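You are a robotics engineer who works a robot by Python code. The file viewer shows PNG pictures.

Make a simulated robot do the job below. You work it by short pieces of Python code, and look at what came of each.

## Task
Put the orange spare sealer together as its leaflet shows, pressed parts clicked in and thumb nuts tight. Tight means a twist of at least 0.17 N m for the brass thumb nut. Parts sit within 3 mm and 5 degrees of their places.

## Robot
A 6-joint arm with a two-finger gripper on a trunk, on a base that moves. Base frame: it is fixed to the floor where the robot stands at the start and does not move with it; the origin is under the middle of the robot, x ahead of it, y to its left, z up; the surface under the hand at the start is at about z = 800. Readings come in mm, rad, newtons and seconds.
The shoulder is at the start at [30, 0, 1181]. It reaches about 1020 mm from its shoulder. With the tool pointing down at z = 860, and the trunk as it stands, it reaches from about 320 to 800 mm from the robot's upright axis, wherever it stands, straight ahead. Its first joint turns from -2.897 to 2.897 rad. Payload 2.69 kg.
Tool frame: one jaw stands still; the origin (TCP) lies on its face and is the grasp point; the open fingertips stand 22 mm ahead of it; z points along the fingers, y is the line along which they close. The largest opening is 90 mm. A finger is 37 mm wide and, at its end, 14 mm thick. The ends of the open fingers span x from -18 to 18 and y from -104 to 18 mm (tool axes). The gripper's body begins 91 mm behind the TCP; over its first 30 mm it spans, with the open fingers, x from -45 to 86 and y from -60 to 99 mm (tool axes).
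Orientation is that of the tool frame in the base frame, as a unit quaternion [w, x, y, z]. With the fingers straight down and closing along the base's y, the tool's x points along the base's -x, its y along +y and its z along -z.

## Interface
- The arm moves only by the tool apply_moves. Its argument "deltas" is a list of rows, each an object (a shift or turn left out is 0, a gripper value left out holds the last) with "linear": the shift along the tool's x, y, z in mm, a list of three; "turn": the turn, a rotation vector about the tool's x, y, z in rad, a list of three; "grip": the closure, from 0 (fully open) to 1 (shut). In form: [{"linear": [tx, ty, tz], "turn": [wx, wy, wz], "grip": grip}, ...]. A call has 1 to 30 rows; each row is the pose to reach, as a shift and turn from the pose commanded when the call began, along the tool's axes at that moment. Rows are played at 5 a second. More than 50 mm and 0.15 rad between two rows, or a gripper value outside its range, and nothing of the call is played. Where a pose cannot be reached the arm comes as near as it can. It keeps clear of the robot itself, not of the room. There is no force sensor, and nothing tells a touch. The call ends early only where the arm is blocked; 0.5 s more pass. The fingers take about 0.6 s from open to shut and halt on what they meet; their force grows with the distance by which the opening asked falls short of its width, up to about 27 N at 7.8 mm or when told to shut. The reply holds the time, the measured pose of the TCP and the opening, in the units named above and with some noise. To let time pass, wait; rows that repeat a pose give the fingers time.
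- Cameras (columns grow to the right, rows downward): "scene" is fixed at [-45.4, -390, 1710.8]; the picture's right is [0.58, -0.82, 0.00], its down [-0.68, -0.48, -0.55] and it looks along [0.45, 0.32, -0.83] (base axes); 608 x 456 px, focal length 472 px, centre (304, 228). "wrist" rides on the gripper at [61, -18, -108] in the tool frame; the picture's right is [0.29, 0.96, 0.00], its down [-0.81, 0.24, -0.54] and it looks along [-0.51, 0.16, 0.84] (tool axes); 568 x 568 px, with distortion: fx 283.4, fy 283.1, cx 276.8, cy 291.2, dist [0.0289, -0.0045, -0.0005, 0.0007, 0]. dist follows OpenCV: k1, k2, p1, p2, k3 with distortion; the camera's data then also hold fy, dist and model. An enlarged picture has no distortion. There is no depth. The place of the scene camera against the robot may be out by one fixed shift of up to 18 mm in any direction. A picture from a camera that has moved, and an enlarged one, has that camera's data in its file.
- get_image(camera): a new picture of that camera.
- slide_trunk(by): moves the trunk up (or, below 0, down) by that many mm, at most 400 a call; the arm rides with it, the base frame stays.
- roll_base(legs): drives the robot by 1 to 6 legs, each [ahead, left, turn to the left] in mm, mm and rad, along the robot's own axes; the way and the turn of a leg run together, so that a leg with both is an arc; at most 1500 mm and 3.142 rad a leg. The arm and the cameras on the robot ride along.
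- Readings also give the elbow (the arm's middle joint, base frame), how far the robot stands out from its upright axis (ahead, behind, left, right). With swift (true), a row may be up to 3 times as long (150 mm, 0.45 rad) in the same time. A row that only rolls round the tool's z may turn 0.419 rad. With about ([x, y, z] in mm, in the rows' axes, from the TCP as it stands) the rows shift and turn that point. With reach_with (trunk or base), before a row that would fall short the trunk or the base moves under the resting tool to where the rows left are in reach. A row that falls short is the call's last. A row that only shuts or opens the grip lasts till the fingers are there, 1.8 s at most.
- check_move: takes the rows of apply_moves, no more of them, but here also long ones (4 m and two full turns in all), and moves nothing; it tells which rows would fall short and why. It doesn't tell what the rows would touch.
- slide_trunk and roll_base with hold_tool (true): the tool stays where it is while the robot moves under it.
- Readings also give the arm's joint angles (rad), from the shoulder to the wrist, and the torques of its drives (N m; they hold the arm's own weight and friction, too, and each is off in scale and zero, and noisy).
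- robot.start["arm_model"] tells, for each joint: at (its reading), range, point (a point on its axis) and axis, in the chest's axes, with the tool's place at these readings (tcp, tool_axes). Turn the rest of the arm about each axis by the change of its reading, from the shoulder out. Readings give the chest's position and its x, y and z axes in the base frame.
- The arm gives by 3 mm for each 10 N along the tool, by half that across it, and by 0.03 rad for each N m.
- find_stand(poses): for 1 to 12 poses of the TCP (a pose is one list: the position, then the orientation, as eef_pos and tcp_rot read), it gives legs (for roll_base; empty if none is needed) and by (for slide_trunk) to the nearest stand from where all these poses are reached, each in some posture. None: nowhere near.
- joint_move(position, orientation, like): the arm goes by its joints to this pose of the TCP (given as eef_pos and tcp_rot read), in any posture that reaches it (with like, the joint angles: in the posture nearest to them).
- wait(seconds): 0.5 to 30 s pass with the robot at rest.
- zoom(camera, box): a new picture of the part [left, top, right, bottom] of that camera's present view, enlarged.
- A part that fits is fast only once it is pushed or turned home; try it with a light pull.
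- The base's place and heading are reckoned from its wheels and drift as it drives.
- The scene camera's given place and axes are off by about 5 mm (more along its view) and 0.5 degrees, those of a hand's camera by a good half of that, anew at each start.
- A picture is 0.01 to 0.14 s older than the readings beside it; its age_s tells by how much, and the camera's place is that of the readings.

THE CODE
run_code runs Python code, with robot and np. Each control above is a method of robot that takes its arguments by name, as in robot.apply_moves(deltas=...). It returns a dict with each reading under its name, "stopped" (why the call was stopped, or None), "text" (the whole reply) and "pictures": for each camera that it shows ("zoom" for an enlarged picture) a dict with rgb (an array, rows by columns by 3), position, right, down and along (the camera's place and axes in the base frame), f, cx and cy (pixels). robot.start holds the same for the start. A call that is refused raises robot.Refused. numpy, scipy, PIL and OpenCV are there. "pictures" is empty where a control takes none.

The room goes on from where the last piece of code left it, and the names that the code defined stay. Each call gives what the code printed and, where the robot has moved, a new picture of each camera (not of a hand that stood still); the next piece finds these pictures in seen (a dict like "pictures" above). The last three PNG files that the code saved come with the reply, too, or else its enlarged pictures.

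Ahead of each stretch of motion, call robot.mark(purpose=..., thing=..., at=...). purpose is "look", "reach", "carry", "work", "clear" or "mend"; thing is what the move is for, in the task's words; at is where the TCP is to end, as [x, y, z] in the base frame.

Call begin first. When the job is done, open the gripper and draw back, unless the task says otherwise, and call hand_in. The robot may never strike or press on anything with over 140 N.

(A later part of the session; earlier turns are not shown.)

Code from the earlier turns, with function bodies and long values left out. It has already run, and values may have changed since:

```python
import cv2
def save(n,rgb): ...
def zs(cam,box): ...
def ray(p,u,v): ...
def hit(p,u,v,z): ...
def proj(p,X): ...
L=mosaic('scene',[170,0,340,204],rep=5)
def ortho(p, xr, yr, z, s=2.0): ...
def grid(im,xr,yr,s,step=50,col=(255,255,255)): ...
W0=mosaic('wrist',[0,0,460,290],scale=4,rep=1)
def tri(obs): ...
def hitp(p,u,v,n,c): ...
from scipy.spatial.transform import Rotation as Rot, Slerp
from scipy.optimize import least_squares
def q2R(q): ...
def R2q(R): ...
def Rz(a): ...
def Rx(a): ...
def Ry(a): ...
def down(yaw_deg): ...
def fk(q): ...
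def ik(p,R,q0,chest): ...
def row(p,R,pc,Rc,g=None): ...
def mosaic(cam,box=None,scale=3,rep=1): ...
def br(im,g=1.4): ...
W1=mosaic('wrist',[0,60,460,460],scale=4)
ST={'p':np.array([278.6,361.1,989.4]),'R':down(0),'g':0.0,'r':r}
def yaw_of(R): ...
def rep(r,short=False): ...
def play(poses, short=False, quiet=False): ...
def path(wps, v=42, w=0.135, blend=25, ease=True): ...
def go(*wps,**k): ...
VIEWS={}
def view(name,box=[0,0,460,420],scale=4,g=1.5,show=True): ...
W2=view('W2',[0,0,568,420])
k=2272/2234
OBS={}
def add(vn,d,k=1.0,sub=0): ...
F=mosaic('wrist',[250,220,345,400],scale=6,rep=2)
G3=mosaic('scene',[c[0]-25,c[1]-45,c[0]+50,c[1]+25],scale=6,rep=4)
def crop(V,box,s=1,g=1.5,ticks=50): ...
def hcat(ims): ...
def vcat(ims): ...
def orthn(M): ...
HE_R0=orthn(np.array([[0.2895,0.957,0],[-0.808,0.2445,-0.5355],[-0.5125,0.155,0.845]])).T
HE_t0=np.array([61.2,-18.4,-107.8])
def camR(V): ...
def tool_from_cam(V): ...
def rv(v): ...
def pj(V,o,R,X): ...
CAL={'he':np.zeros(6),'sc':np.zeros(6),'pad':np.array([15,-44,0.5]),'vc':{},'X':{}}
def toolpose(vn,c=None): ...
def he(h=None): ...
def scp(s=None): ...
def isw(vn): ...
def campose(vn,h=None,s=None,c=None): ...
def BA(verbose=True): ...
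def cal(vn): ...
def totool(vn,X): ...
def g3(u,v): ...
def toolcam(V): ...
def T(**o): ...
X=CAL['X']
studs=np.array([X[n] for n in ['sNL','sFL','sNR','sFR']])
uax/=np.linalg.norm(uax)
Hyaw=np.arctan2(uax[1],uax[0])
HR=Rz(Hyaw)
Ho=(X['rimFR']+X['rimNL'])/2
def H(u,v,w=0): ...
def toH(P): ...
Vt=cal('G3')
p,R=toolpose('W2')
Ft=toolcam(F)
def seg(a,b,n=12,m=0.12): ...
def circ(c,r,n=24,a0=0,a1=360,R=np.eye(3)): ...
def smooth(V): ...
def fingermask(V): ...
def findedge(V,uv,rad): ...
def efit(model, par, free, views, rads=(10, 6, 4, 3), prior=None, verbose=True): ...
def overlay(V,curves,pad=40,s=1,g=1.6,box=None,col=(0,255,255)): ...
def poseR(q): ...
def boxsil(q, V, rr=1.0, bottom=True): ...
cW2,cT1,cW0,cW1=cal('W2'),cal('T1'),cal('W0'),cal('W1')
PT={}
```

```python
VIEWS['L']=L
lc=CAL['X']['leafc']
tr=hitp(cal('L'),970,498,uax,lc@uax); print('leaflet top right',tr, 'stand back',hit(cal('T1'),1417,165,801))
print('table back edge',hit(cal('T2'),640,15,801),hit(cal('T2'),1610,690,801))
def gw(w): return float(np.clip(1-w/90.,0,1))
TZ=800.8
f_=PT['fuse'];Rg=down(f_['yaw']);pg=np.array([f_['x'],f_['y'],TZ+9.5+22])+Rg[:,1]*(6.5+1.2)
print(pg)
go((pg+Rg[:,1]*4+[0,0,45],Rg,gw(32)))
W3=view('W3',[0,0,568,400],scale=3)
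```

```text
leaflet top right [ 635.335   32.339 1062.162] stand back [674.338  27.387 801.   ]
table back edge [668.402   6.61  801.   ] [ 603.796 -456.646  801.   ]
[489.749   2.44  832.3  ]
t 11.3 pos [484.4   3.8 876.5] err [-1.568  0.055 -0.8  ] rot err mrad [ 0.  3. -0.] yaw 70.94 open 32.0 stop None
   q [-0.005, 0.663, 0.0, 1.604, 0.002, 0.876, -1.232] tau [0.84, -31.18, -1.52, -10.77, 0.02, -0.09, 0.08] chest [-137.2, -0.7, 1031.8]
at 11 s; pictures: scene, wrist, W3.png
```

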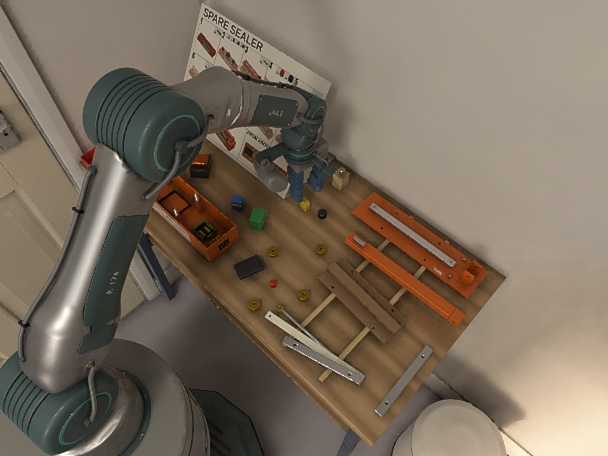

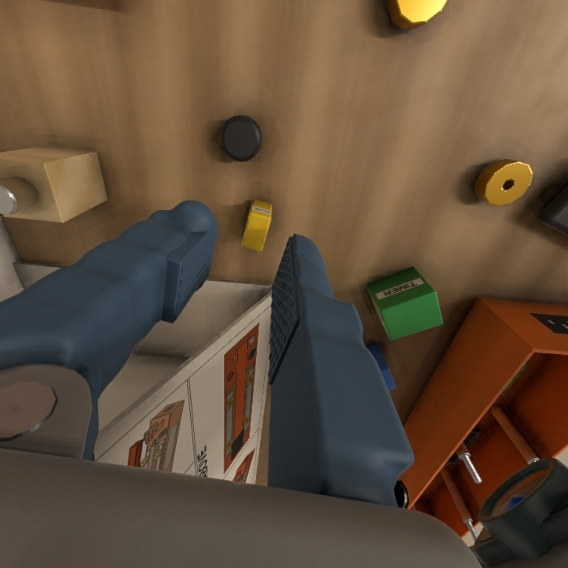

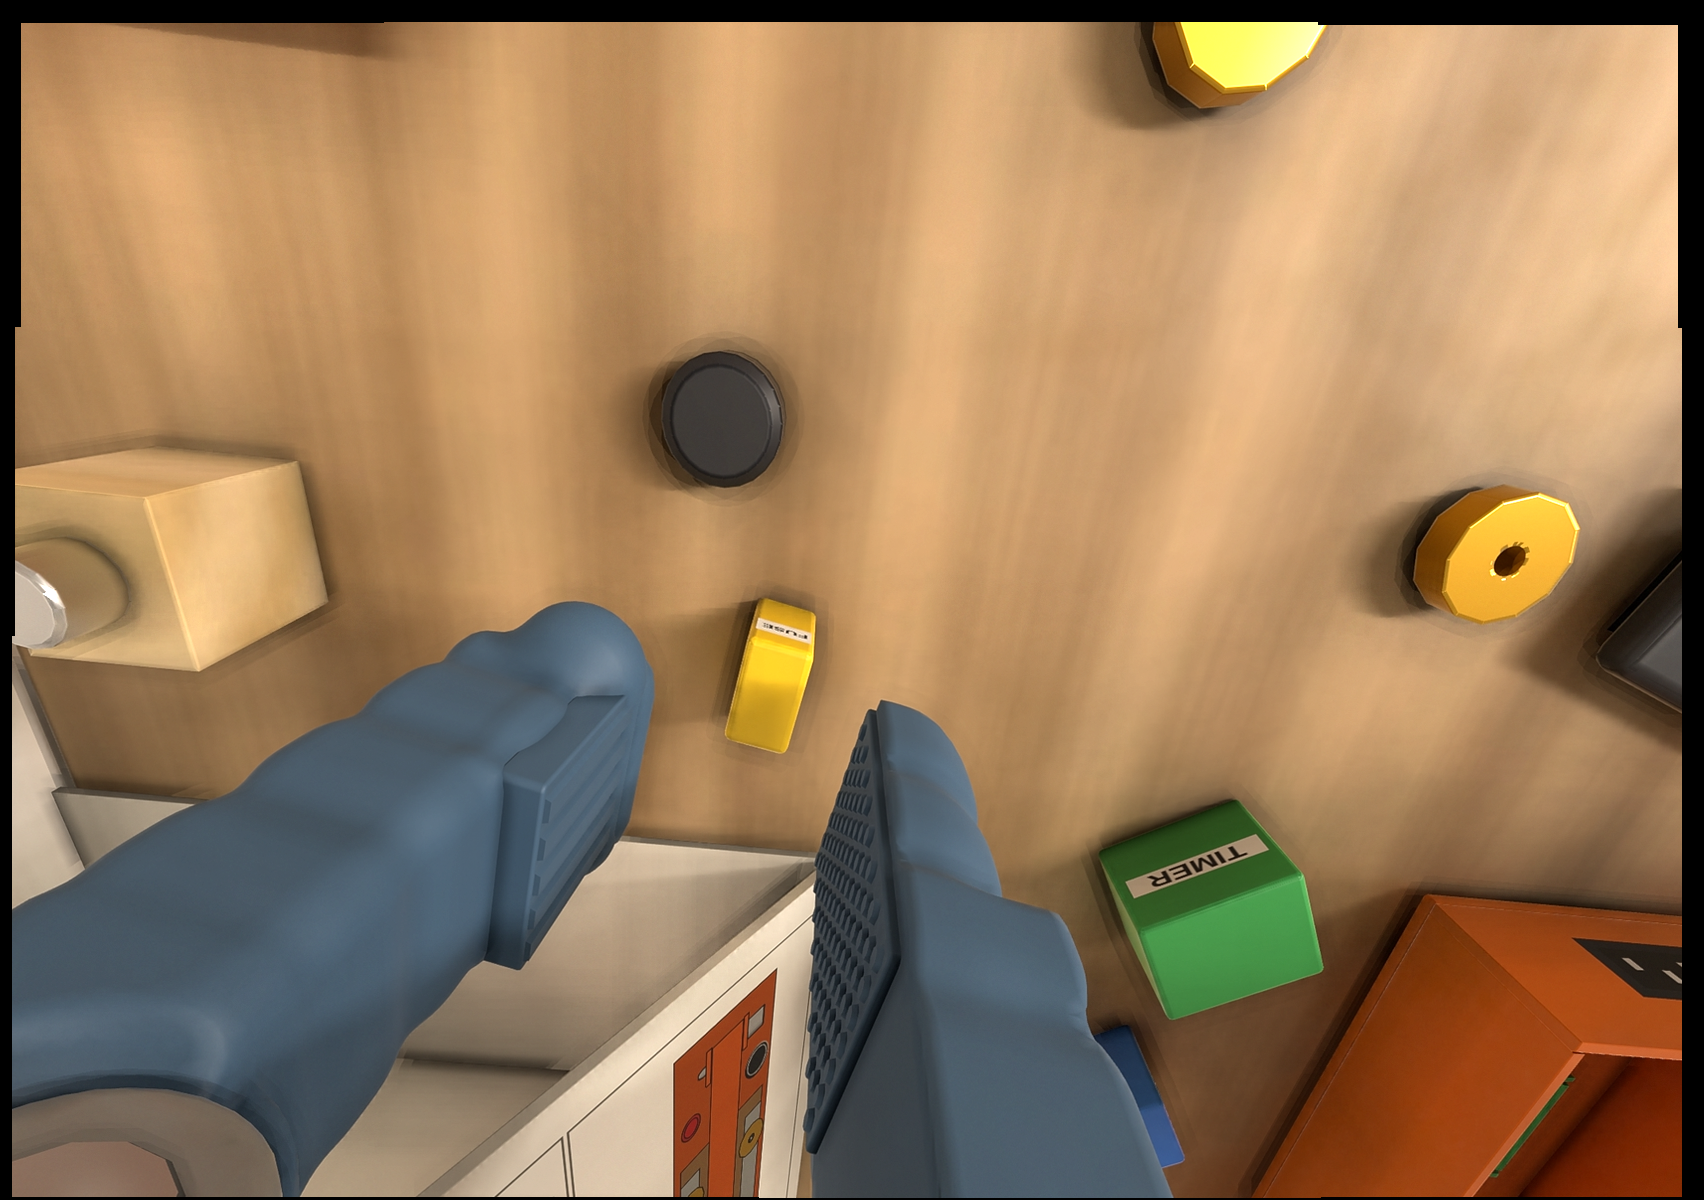

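```python
add('W3',{'nutA':(1509,561),'blk1':(146,497),'blk2':(198,671),'blk3':(299,461),'blk4':(329,601),'hb':(1424,895),'rimFR':(1580,1046),'stand':(53,788)})
add('T1',{'nutA':(1038,724),'blk1':(1449,295),'blk2':(1399,264),'blk3':(1445,365),'blk4':(1395,333),'hb':(835,655),'stand':(1417,165)})
add('W2',{'blk4':(61*k,908*k)})
print([ (n,proj(cal('W3'),CAL['X'][n])) for n in ['rimFR','leafc']])
save('a.png',hcat([overlay(cal('W3'),boxsil(PT[n],cal('W3')),s=2) for n in ['fuse','timer']]+[crop(W3,[1500,950,1700,1150],2)]))
BA()
for n in ['nutA','blk1','blk2','blk3','blk4','hb','stand','rimFR']: print(n,CAL['X'][n])
```

```text
[('rimFR', array([1589.622, 1049.166])), ('leafc', array([841.025, 869.843]))]
W2 25 rms px 0.61 []
W1 19 rms px 0.69 []
T1 23 rms px 1.12 []
W0 14 rms px 1.34 [('bN--', np.float64(-0.5), np.float64(4.5))]
W3 8 rms px 0.62 []
pad F None [[-0.4, -0.6], [-2.0, -3.0], [2.8, 4.2], [3.7, -6.4]]
pad G W0 [[-1.5, 0.3], [1.5, -0.3], [-0.7, 0.7], [-1.2, -0.9]]
pad G W1 [[1.2, -2.0], [-0.4, 2.9], [1.7, 0.4]]
pad G W2 [[-0.9, -3.0], [0.3, 0.3], [1.0, 0.2]]
he [ 1.22  -1.749 -1.923  1.366  1.31  -0.962] +- [0.711 0.44  0.926 2.026 2.794 2.306]
sc [-0.66   9.053  8.526 -6.587 -2.498  4.605] +- [3.557 3.186 3.544 3.055 3.341 2.901]
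pad [ 14.872 -43.758   0.524]
W0 [ 0.154  0.046 -0.269  0.456  0.509  2.389]
W1 [-0.282  0.211  0.216 -0.301  0.028  0.046]
W2 [ 0.609 -0.288 -0.329  0.046 -0.432 -0.766]
W3 [-0.278  0.051  0.287  0.068 -0.154  0.534]
nutA [352.776 -18.258 813.775]
blk1 [583.878 -45.135 853.73 ]
blk2 [587.991 -19.314 853.069]
blk3 [588.348 -44.303 803.908]
blk4 [596.723 -15.586 796.061]
hb [335.745  67.08  804.838]
stand [669.411  21.665 807.893]
rimFR [336.262  67.124 859.773]
at 11 s; pictures: a.png
```

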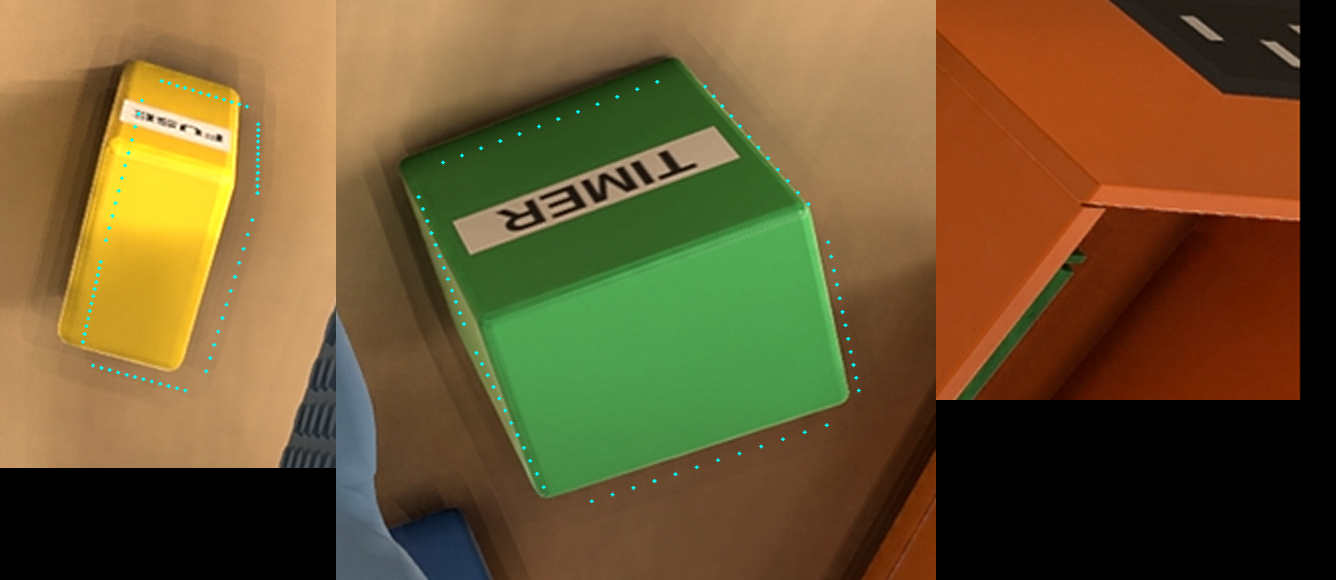

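```python
def tool_from_cam(V):
    R=camR(V)@HE_R0.T; p=np.array(V['position'])-R@HE_t0
    if 'r' in V:
        R2=q2R(V['r']['tcp_rot']); p=(p+np.array(V['r']['eef_pos']))/2; R=rv(0.4*Rot.from_matrix(R2@R.T).as_rotvec())@R
    return p,R
W0['r']={'eef_pos':robot.start['eef_pos'],'tcp_rot':robot.start['tcp_rot']}
W1['r']={'eef_pos':[278.6,361.1,989.5],'tcp_rot':[-0.001,0,1,-0.001]}
PT['fuse'].update(a=21.8,b=12.8,h=29.7);PT['timer'].update(a=35.7,b=29.7,h=35.3);PT['relay'].update(a=25.7,b=19.7,h=31.8)
def tie(n,vn,model=boxsil,pts=None,rads=(16,10,6,4,3)):
    V=cal(vn);q=efit(model,PT[n],['x','y','z','yaw'],[V],rads=rads,prior={'z':2.0})
    for i,P in enumerate(pts(q) if pts else [[q['x'],q['y'],q['z']+q['h']*0.6]]): OBS.setdefault('p_%s%d'%(n,i),{})[vn]=proj(V,P)
for n,vs in {'fuse':['W0','W2','W3','T1'],'timer':['W0','W2','W3','T1'],'relay':['W0','W2','T1']}.items():
    for vn in vs:
        if not(n=='fuse' and vn=='W0'): tie(n,vn)
del OBS['blk4']['W2']
BA()
for n,vs in {'fuse':['W2','W3','T1'],'timer':['W0','W2','W3','T1'],'relay':['W0','W2','T1']}.items():
    PT[n]=efit(boxsil,PT[n],['x','y','z','yaw','a','b','h'],[cal(v) for v in vs])
print(toolpose('W3')[0],W3['cmd'][0], toolpose('W2')[0],W2['cmd'][0])
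```

```text
{'x': 498.87, 'y': -1.26, 'z': 797.62, 'yaw': 71.24} n 73 med px 0.07
{'x': 498.02, 'y': -2.46, 'z': 799.85, 'yaw': 71.64} n 73 med px 0.35
{'x': 503.79, 'y': 3.0, 'z': 790.45, 'yaw': 71.14} n 73 med px 0.21
{'x': 398.3, 'y': 59.3, 'z': 796.08, 'yaw': 23.35} n 73 med px 0.21
{'x': 397.86, 'y': 60.55, 'z': 799.44, 'yaw': 23.24} n 73 med px 0.24
{'x': 397.69, 'y': 59.06, 'z': 799.95, 'yaw': 23.37} n 73 med px 0.29
{'x': 401.12, 'y': 63.37, 'z': 793.64, 'yaw': 23.95} n 73 med px 0.36
{'x': 407.08, 'y': 129.79, 'z': 799.77, 'yaw': 113.22} n 73 med px 0.22
{'x': 406.84, 'y': 128.93, 'z': 800.42, 'yaw': 113.81} n 73 med px 0.18
{'x': 408.21, 'y': 130.04, 'z': 798.04, 'yaw': 113.55} n 73 med px 0.23
W2 27 rms px 0.53 []
W1 19 rms px 0.7 []
T1 26 rms px 1.04 []
W0 16 rms px 1.26 [('bN--', np.float64(-0.5), np.float64(4.5))]
W3 10 rms px 0.6 []
pad F None [[-0.2, -0.7], [-2.4, -3.0], [2.6, 3.9], [4.0, -6.6]]
pad G W0 [[-1.4, 0.1], [1.5, -0.4], [-0.8, 0.7], [-1.2, -0.9]]
pad G W1 [[1.3, -1.7], [-0.4, 3.2], [1.7, 0.7]]
pad G W2 [[-1.3, -3.2], [-0.2, 0.1], [0.4, -0.1]]
he [ 1.309 -1.739 -2.108  1.91   1.136 -0.813] +- [0.706 0.437 0.918 2.023 2.766 2.238]
sc [-1.673  8.167  9.117 -6.321 -2.409  4.165] +- [3.481 3.14  3.563 3.08  3.303 2.838]
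pad [ 14.881 -43.854   0.497]
W0 [-0.334 -0.189 -0.004  0.267  0.408  2.137]
W1 [-0.112  0.208  0.153 -0.234  0.003  0.119]
W2 [ 0.29  -0.505 -0.44  -0.022 -0.329 -0.629]
W3 [-0.16   0.251  0.249  0.103 -0.072  0.328]
{'x': 498.44, 'y': -1.53, 'z': 798.31, 'yaw': 71.25, 'a': 21.85, 'b': 13.13, 'h': 29.24} n 216 med px 0.26
{'x': 397.57, 'y': 60.06, 'z': 798.89, 'yaw': 23.21, 'a': 35.54, 'b': 29.8, 'h': 35.56} n 288 med px 0.34
{'x': 406.76, 'y': 128.63, 'z': 799.56, 'yaw': 113.58, 'a': 25.69, 'b': 19.79, 'h': 31.81} n 216 med px 0.31
[485.006   4.452 877.   ] [485.968   3.745 877.3  ] [379.18  165.792 975.818] [380. 165. 975.]
at 11 s; pictures: none, as the robot has not moved
```

```python
TZ=799.4
def offs(vn):
    p,R=toolpose(vn);pc,Rc,_=VIEWS[vn]['cmd'];return p-pc,R@Rc.T
def corr(p,R,vn):
    d,dR=offs(vn);return np.array(p)-d,dR.T@R
def grip(g,n=1):
    return play([(ST['p'],ST['R'],g)]*n,short=True)
f_=PT['fuse'];Rg=down(f_['yaw']);pg=np.array([f_['x'],f_['y'],TZ+9.5+22])+Rg[:,1]*(6.5+0.8)
pg,Rg=corr(pg,Rg,'W3')
ps=path([(pg+Rg[:,1]*2+[0,0,6],Rg,gw(28)),(pg,Rg,gw(24))],v=22,blend=5)
play(ps+[(pg,Rg,1.0)])
V=view('h_fuse',[190,200,320,340],scale=6,g=1.3)
```

```text
t 13.0 pos [491.8   0.1 830.2] err [-0.686 -0.013 -1.   ] rot err mrad [3. 2. 2.] yaw 71.45 open 11.9 stop None
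   q [0.0, 0.74, 0.0, 1.604, 0.0, 0.792, -1.244] tau [1.01, -32.84, -1.41, -10.17, 0.03, -0.16, 0.07] chest [-137.1, -0.8, 1031.8]
at 13 s; pictures: scene, wrist, h_fuse.png
```

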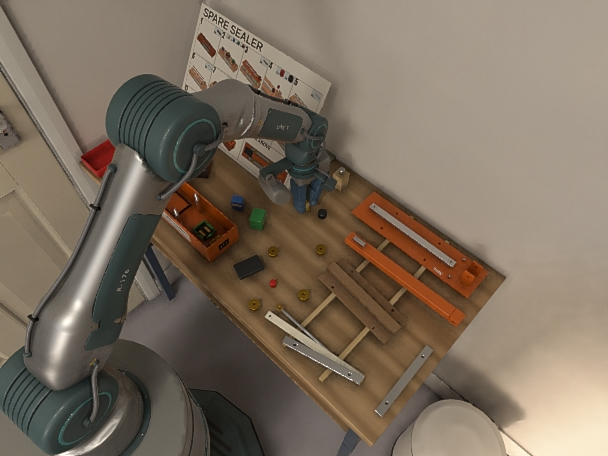

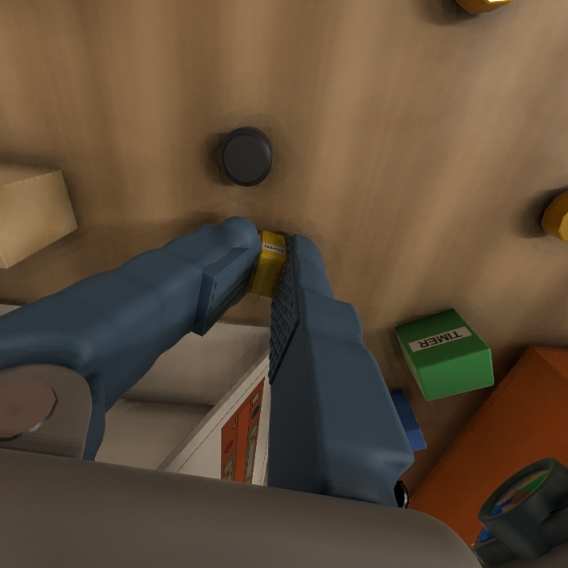

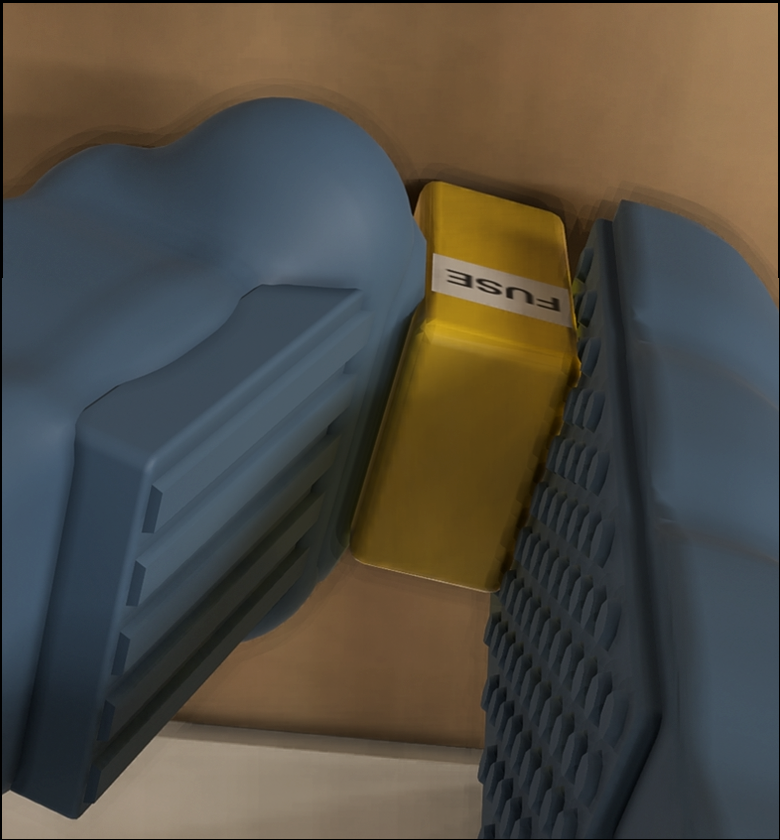

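```python
def updH():
    global Ho,HR,Hyaw,uax
    X=CAL['X'];g=np.mean([X[n] for n in X if n[:2] in('gF','gN') and n!='gN-+'and n!='gF+-'],0);b=np.mean([X[n] for n in X if n[:2] in('bF','bN')],0)
    uax=g-b;uax[2]=0;print(np.linalg.norm(uax),g[2],b[2]);uax/=np.linalg.norm(uax);Hyaw=np.arctan2(uax[1],uax[0]);HR=Rz(Hyaw);Ho=(g+b)/2+16*uax;Ho[2]=(g[2]+b[2])/2-10.5
    print(Ho,np.degrees(Hyaw))
updH()
def hy(a=0): return down(np.degrees(Hyaw)+90+a)   # a=0: tool y toward the left end (-u)
Rp=hy(180)
pp=H(134.2+6.2-4,0,10.5+31.5+62)
robot.mark(purpose='carry',thing='yellow fuse',at=H(140.4,0,42).tolist())
go((ST['p']+[0,0,55],None,None),(pp+[30,-10,5],hy(165),None),(pp,Rp,None))
V=view('W4',[130,100,430,400],scale=5,g=1.5)
```

```text
211.59525301075158 809.3327454499491 809.5494017624659
[315.619 230.49  798.941] -97.91090839167813
t 16.8 pos [295.9  94.4 904.5] err [-0.946 -0.988  1.559] rot err mrad [2. 2. 0.] yaw 172.09 open 11.9 stop None
   q [-0.227, 0.281, 0.0, 2.185, 0.003, 0.674, -2.775] tau [0.52, -19.28, -1.18, -9.71, -0.05, -0.04, 0.12] chest [-138.9, 0.3, 1030.7]
at 17 s; pictures: scene, wrist, W4.png
```

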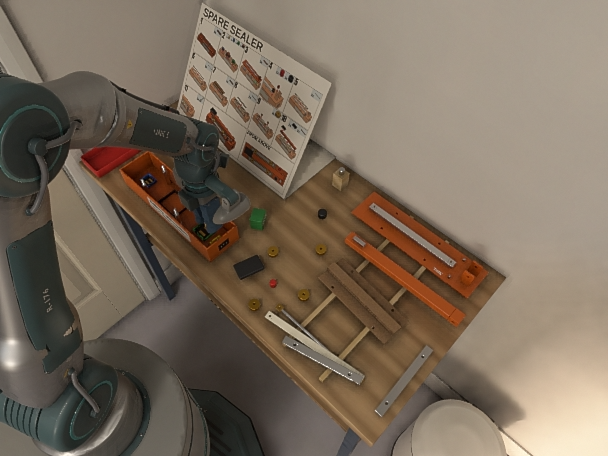

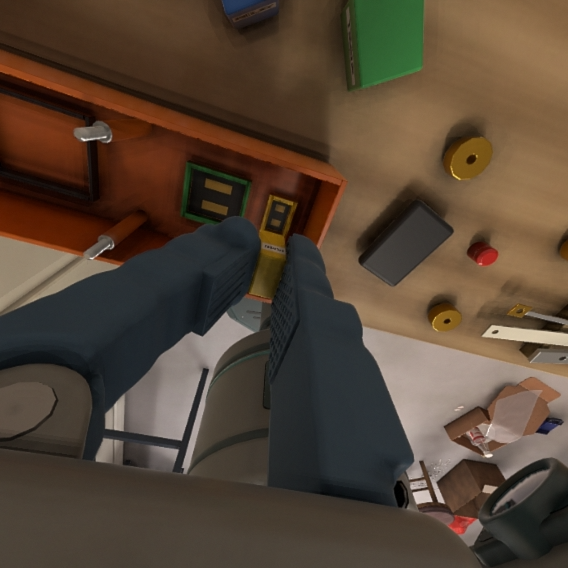

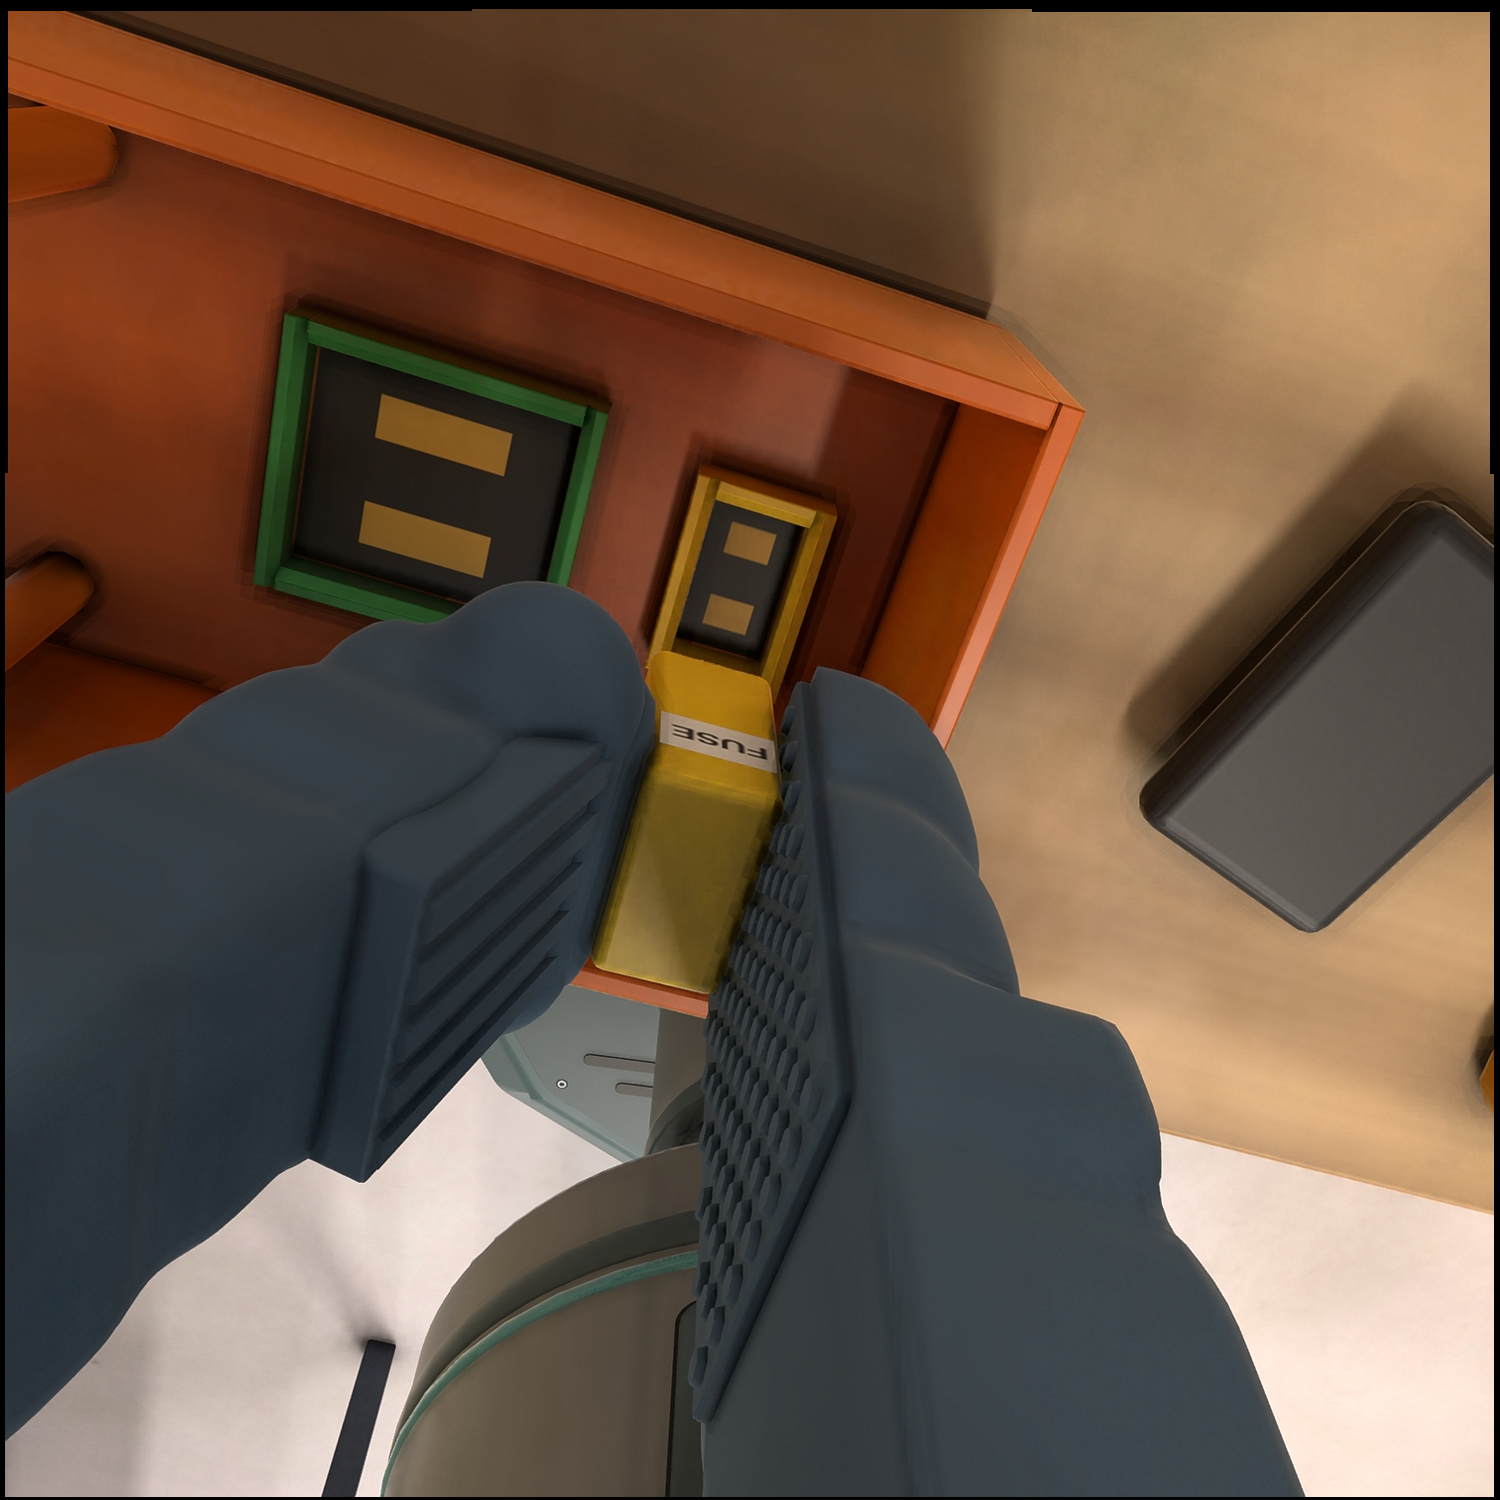

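```python
W4=VIEWS['W4']
add('W4',{'gF-+':(381,394),'gF++':(513,435),'gF+-':(504,476),'gF--':(374,437),'gN-+':(365,500),'gN++':(491,538),'gN+-':(483,578),'gN--':(358,541),
'yF-+':(732,521),'yF++':(777,534),'yF+-':(768,565),'yF--':(723,552),'yN-+':(711,593),'yN++':(755,606),'yN+-':(746,636),'yN--':(702,623)},1,4)
add('W4',{'rimFR':(1085,411)})
Wb=view('W4b',[0,0,568,400],scale=3,show=False)
def xfer(Va,Vb,uv): return (np.array(uv)-[Vb['cx'],Vb['cy']])*Va['f']/Vb['f']+[Va['cx'],Va['cy']]
BA(); updH()
c4=cal('W4');t4=toolcam(W4)
ys=np.mean([CAL['X'][n] for n in CAL['X'] if n[:2] in('yF','yN')],0); print('yellow',toH(ys))
for nm,pts in {'yel outer':[(700,473),(838,513)],'yel inner':[(719,502),(811,528)],'grn':[(285,314),(611,407),(255,585)]}.items(): print(nm,[toH(hit(c4,*p,Ho[2]+17)) for p in pts])
print('rim',[toH(hit(c4,*p,Ho[2]+60.3)) for p in [(1085,411),(1048,430),(931,727),(946,745)]],'floor',toH(hit(c4,958,403,Ho[2]+10)),toH(hit(c4,866,670,Ho[2]+10)))
q0=dict(x=0,y=-6.3,z=31.5,yaw=0,rx=180,ry=0,a=21.8,b=13,h=29.6)
th=toolcam(VIEWS['h_fuse'])
qf=efit(boxsil,q0,['x','y','z','yaw','rx','ry'],[th],rads=(10,6,4,3),prior={'z':2,'rx':1,'ry':1})
save('a.png',hcat([overlay(th,boxsil(qf,th),s=1.5),overlay(t4,boxsil(qf,t4),s=1.8),crop(W4,[630,440,860,700],2.6,2)]))
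```

```text
W2 35 rms px 0.45 []
W1 19 rms px 0.69 []
T1 26 rms px 1.05 []
W4 17 rms px 0.14 []
W0 16 rms px 1.26 [('bN--', np.float64(-0.5), np.float64(4.6))]
W3 10 rms px 0.61 []
pad F None [[0.6, -0.2], [-2.3, -3.1], [2.4, 3.5], [4.5, -6.5]]
pad G W0 [[-1.4, 0.0], [1.5, -0.5], [-0.7, 0.8], [-1.2, -0.8]]
pad G W1 [[1.3, -1.7], [-0.3, 3.2], [1.7, 0.6]]
pad G W2 [[-1.6, -3.2], [-0.3, 0.1], [0.2, -0.2]]
he [ 1.375 -1.857 -2.394  2.958  1.434 -1.706] +- [0.499 0.381 0.646 1.591 2.047 2.012]
sc [-0.992  7.886 10.017 -6.968 -2.207  5.076] +- [3.285 2.972 3.017 2.907 2.909 2.592]
pad [ 14.895 -43.971   0.4  ]
W0 [-0.244 -0.017  0.018  0.244  0.369  2.082]
W1 [-0.115  0.111  0.204 -0.326 -0.033  0.133]
W2 [ 0.357 -0.589 -0.215 -0.014 -0.211 -0.702]
W3 [-0.191  0.175  0.381  0.105 -0.044  0.339]
W4 [-0.031  0.231 -0.412  0.024  0.019  0.093]
211.64993403256312 809.8107615076274 809.722654048342
[315.608 230.021 799.267] -97.86321559833843
yellow [134.776   0.133  10.77 ]
yel outer [array([125.019,  14.495,  17.   ]), array([144.719,  14.843,  17.   ])]
yel inner [array([128.588,  11.521,  17.   ]), array([141.806,  11.813,  17.   ])]
grn [array([68.416, 18.181, 17.   ]), array([111.352,  19.276,  17.   ]), array([ 68.766, -18.712,  17.   ])]
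rim [array([159.704,  42.461,  60.3  ]), array([156.795,  39.609,  60.3  ]), array([157.089,   4.89 ,  60.3  ]), array([159.599,   3.27 ,  60.3  ])] floor [156.588  32.041  10.   ] [157.436  -7.862  10.   ]
{'x': -0.5, 'y': -6.94, 'z': 34.48, 'yaw': -0.99, 'rx': 183.05, 'ry': 2.88} n 64 med px 0.87
at 17 s; pictures: a.png
```

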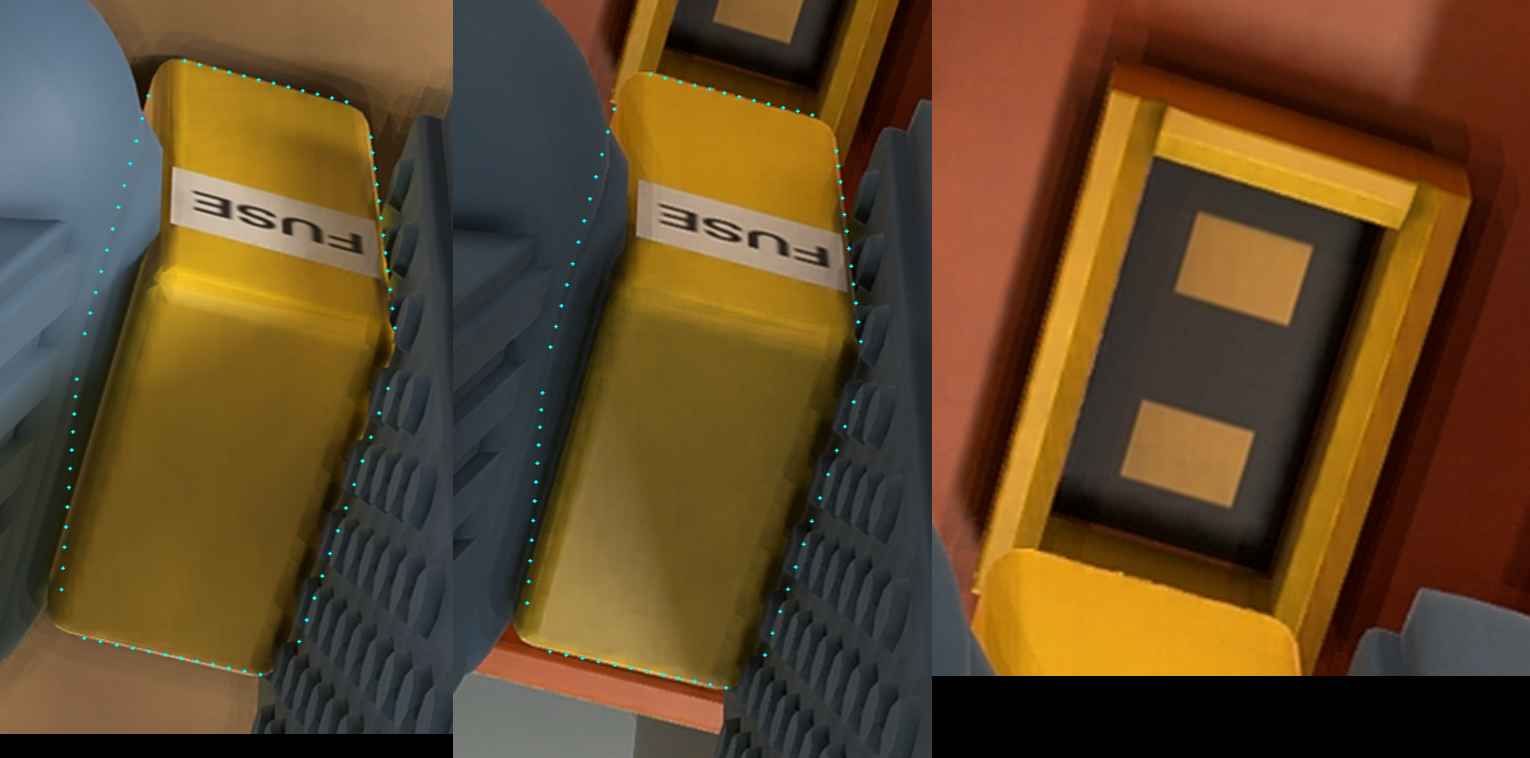

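```python
def pick_edges(model,idx): return lambda q,V:[model(q,V)[i] for i in idx]
print([np.round(proj(th,c).mean(0)) for c in boxsil(q0,th)])
qf=efit(boxsil,dict(q0,z=31.3),['x','y','yaw'],[th],rads=(8,5,3))
def place(b,target,R): return np.array(target)-R@np.array(b,float)
bF=np.array([qf['x'],-6.2,31.3])
Rp=hy(180)@Rx(np.radians(-2.5))
p1,R1=corr(place(bF,H(131.8,0,60),Rp),Rp,'W4')
p2,R2=corr(place(bF,H(132.3,0,28),Rp),Rp,'W4')
p3,R3=corr(place(bF,H(134.6,0.1,19.5),Rp),Rp,'W4')
go((p1,R1,None),(p2,R2,None),(p3,R3,None),v=20,blend=4)
V=view('W5',[200,150,390,340],scale=6,g=1.7)
```

```text
[array([542., 486.]), array([401., 293.]), array([423., 581.]), array([505., 203.]), array([361., 465.]), array([578., 297.])]
{'x': 0.4, 'y': -6.73, 'yaw': -1.03} n 61 med px 0.51
t 18.2 pos [297.1  92.1 849.1] err [-0.138 -0.367 -0.09 ] rot err mrad [ 2. -4. -1.] yaw 172.19 open 11.9 stop None
   q [-0.246, 0.394, 0.0, 2.211, -0.082, 0.545, -2.686] tau [0.41, -22.26, -1.13, -8.25, -0.08, -0.14, 0.11] chest [-138.7, 0.4, 1030.7]
at 18 s; pictures: scene, wrist, W5.png
```

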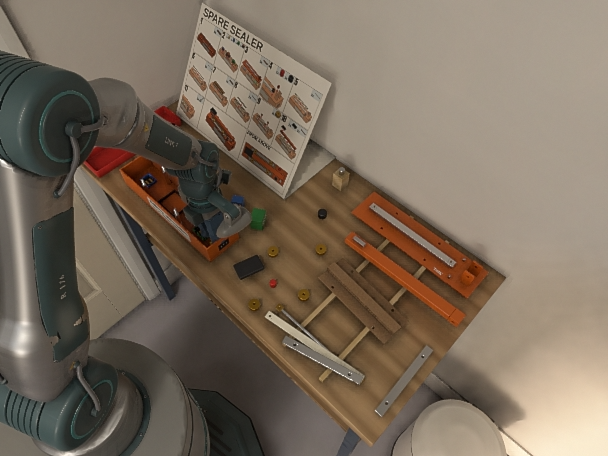

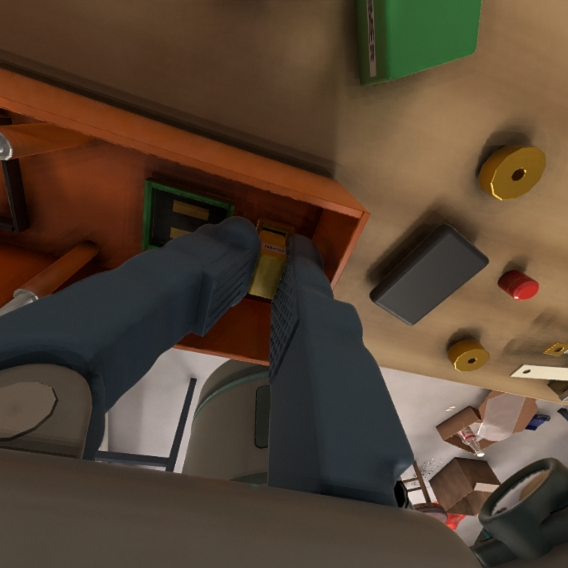

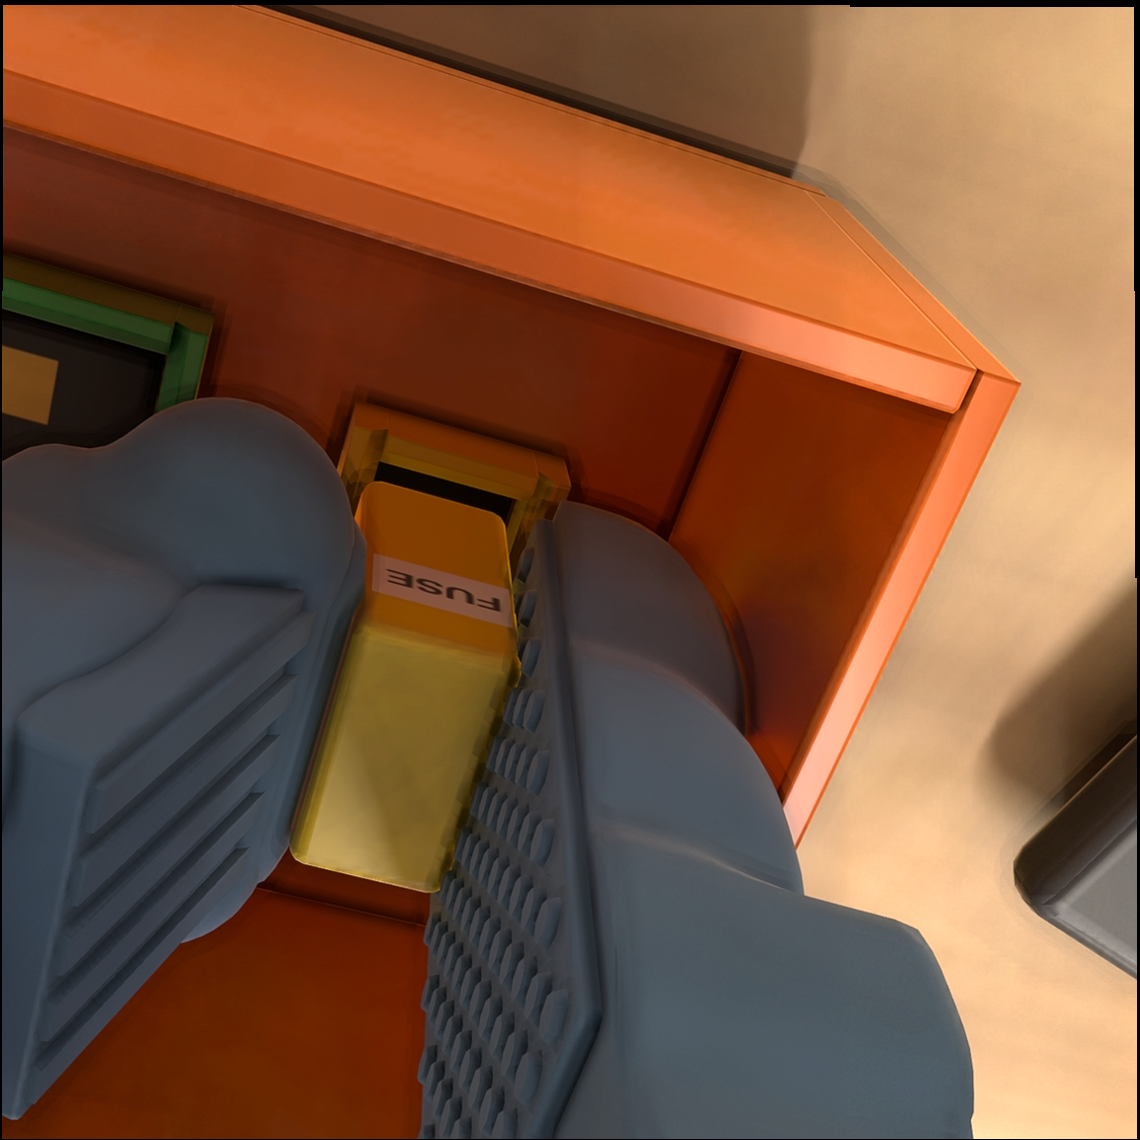

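```python
def locate(vn,pairs,sp=0.6,sr=1.0,px=1.5):
    V=VIEWS[vn];Xs=np.array([a for a,b in pairs]);uv=np.array([b for a,b in pairs],float)
    def f(c):
        o,R=campose(vn,c=c);return np.r_[((pj(V,o,R,Xs)-uv)/px).ravel(),c[:3]/sp,c[3:]/sr]
    s=least_squares(f,np.zeros(6),loss='soft_l1',f_scale=2);CAL['vc'][vn]=s.x;print('view corr',s.x,'res px',(s.fun[:-6]*px).round(1))
def inH(vn,b):
    p,R=toolpose(vn);return toH(p+R@np.array(b,float))
add('W5',{'gF++':(58,360),'gF+-':(50,423)},1,4)
locate('W5',[(CAL['X']['gF++'],OBS['gF++']['W5']),(CAL['X']['gF+-'],OBS['gF+-']['W5']),(CAL['X']['rimFR'],(1021,382))])
c5=cal('W5')
print('fuse bottom in housing',inH('W5',[0.4,-6.5,31.3]),'yaw',yaw_of(toolpose('W5')[1])-np.degrees(Hyaw)-270)
print([toH(hit(c5,*p,Ho[2]+17)) for p in [(357,422),(571,483),(377,461),(518,500)]])
```

```text
view corr [-0.356 -0.208  0.445  0.109  0.241  0.268] res px [-0.2  0.5 -0.   0.6  0.2 -0.5]
fuse bottom in housing [133.834   0.527  19.891] yaw -0.03982617230633423
[array([125.075,  14.658,  17.   ]), array([144.735,  14.567,  17.   ]), array([127.665,  11.763,  17.   ]), array([140.689,  11.759,  17.   ])]
at 18 s; pictures: none, as the robot has not moved
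```

```python
def dH(u=0,v=0,w=0): return HR@np.array([u,v,w],float)
robot.mark(purpose='work',thing='yellow fuse: press into its socket',at=(ST['p']+dH(.7,-.4,-9.4)).tolist())
pa=ST['p']+dH(.7,-.4,0)
go((pa+dH(w=-2),None,None),(pa+dH(w=-9.4-5),None,None),v=5,blend=1)
V=view('W6',[200,150,390,340],scale=4,g=1.7)
```

```text
t 19.5 pos [295.4  91.7 841.3] err [-1.346 -0.128  6.51 ] rot err mrad [-6. -3. -1.] yaw 172.19 open 11.4 stop None
   q [-0.25, 0.417, 0.0, 2.21, -0.099, 0.529, -2.669] tau [1.18, -14.22, -1.54, -5.73, 0.05, -1.04, 0.08] chest [-139.5, -0.0, 1030.2]
at 19 s; pictures: scene, wrist, W6.png
```

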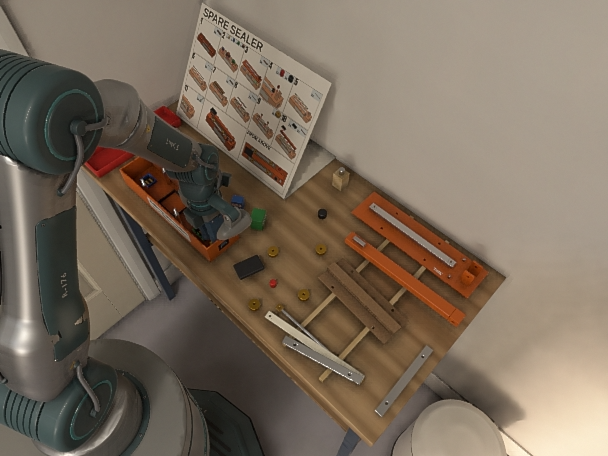

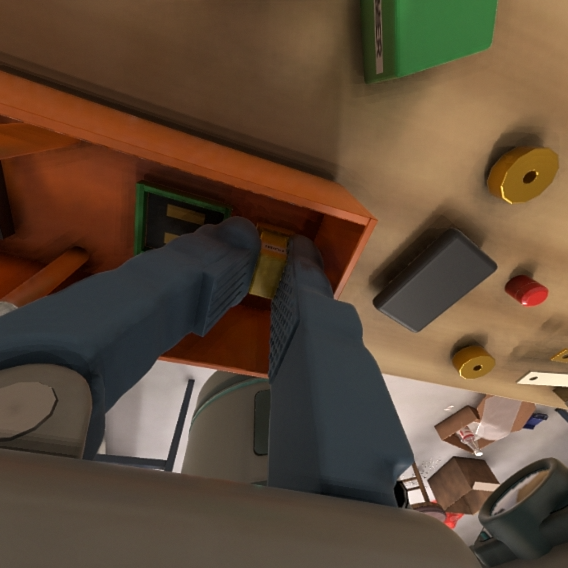

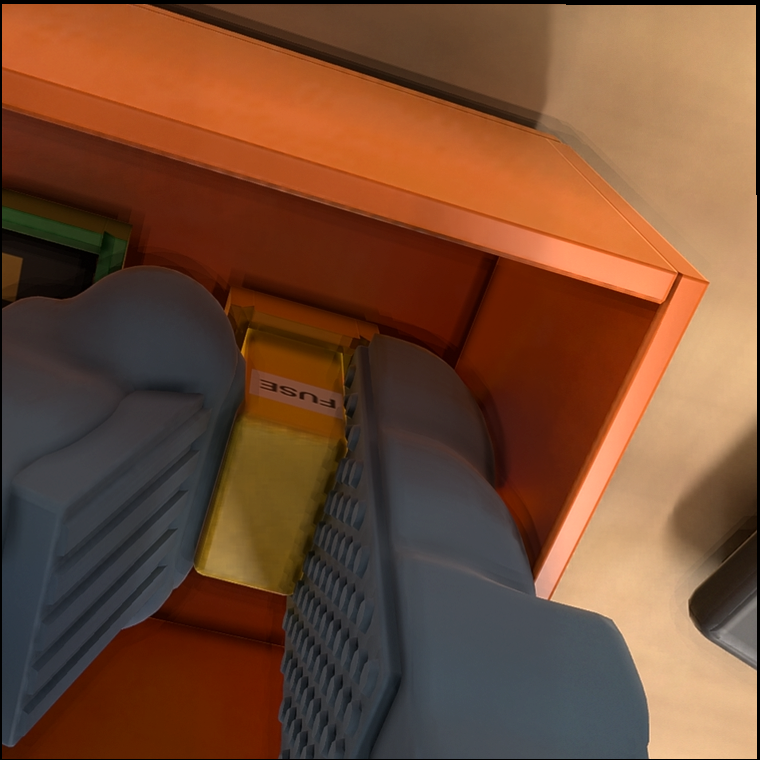

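```python
add('W6',{'gF++':(22,259),'gF+-':(15,301)},1,3)
locate('W6',[(CAL['X']['gF++'],OBS['gF++']['W6']),(CAL['X']['gF+-'],OBS['gF+-']['W6']),(CAL['X']['rimFR'],(709,282))])
print('fuse bottom in housing',inH('W6',[0.4,-6.2,31.3]))
robot.mark(purpose='work',thing='yellow fuse: light pull',at=(ST['p']+[0,0,8.5]).tolist())
go((ST['p']+[0,0,8.7],None,None),v=6)
V=view('W7',[200,150,390,340],scale=4,g=1.7)
```

```text
view corr [ 0.472 -0.161  0.504  0.182  0.272  0.292] res px [-0.2  0.1 -0.4  1.5  0.5 -1.1]
fuse bottom in housing [134.873   0.3    11.454]
t 20.3 pos [295.4  91.6 841.3] err [-1.346 -0.228 -2.19 ] rot err mrad [-2. -1. -1.] yaw 172.19 open 11.4 stop None
   q [-0.248, 0.412, 0.0, 2.217, -0.094, 0.525, -2.676] tau [1.2, -26.78, -1.43, -10.02, -0.06, -0.15, 0.05] chest [-138.3, 0.8, 1030.2]
at 20 s; pictures: scene, wrist, W7.png
```

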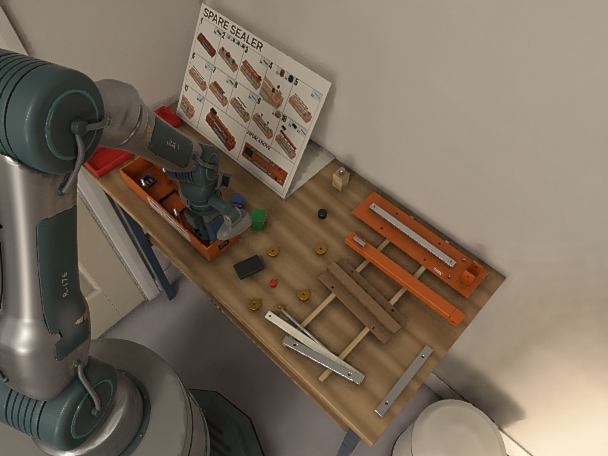

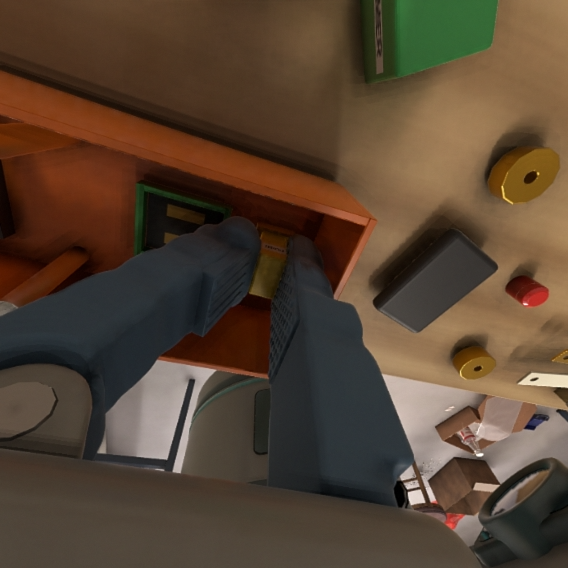

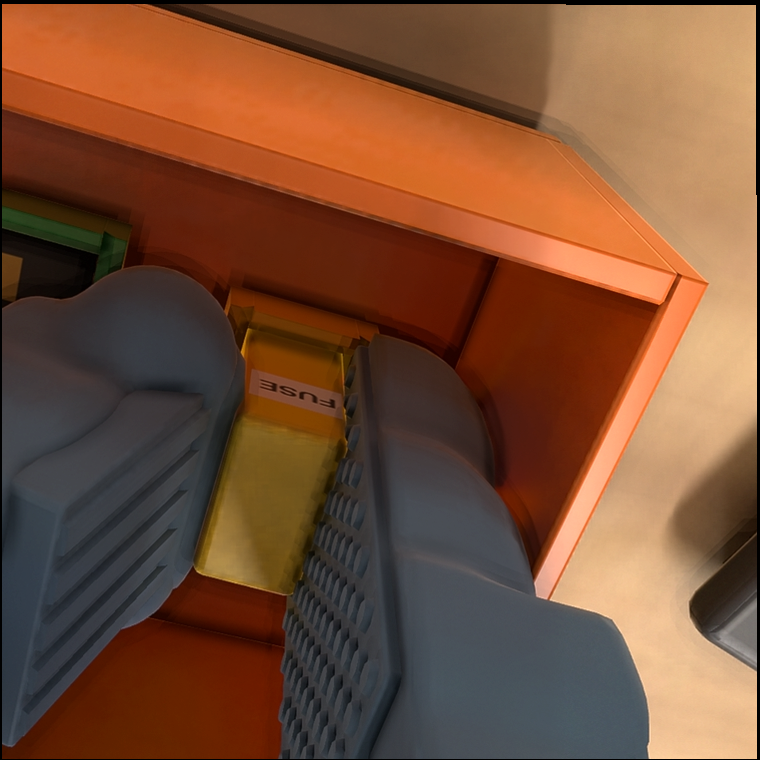

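```python
for n,vs in {'timer':['W0','W2','W3','T1'],'relay':['W0','W2','T1']}.items():
    PT[n]=efit(boxsil,PT[n],['x','y','z','yaw','a','b','h'],[cal(v) for v in vs])
robot.mark(purpose='clear',thing='yellow fuse',at=(ST['p']+[0,0,60]).tolist())
pn=ST['p']+[0,0,-2]
play([(pn,ST['R'],gw(22))]*3,quiet=True)
t_=PT['timer'];Rg=down(t_['yaw']+90);pg=np.array([t_['x'],t_['y'],TZ+33])+Rg[:,1]*(17.9+0.8)
robot.mark(purpose='reach',thing='green timer',at=pg.tolist())
go((pn+[0,0,22],None,gw(24)),(pn+dH(-2,0,68),None,gw(36)),(pg+Rg[:,1]*3+[0,0,62],Rg,gw(52)),blend=14)
V=view('W8',[100,60,568,420],scale=3,g=1.5)
```

```text
{'x': 397.73, 'y': 59.58, 'z': 799.34, 'yaw': 23.28, 'a': 35.56, 'b': 29.8, 'h': 35.52} n 288 med px 0.36
{'x': 406.85, 'y': 128.19, 'z': 799.99, 'yaw': 113.59, 'a': 25.7, 'b': 19.79, 'h': 31.83} n 216 med px 0.31
t 23.9 pos [377.9  49.3 894.2] err [ 0.101 -1.704 -0.2  ] rot err mrad [-1. -2. -0.] yaw 113.26 open 54.7 stop None
   q [-0.101, 0.429, 0.0, 1.97, 0.002, 0.738, -1.874] tau [1.03, -24.65, -1.2, -10.13, -0.05, -0.13, 0.02] chest [-138.3, 0.3, 1030.5]
at 24 s; pictures: scene, wrist, W8.png
```

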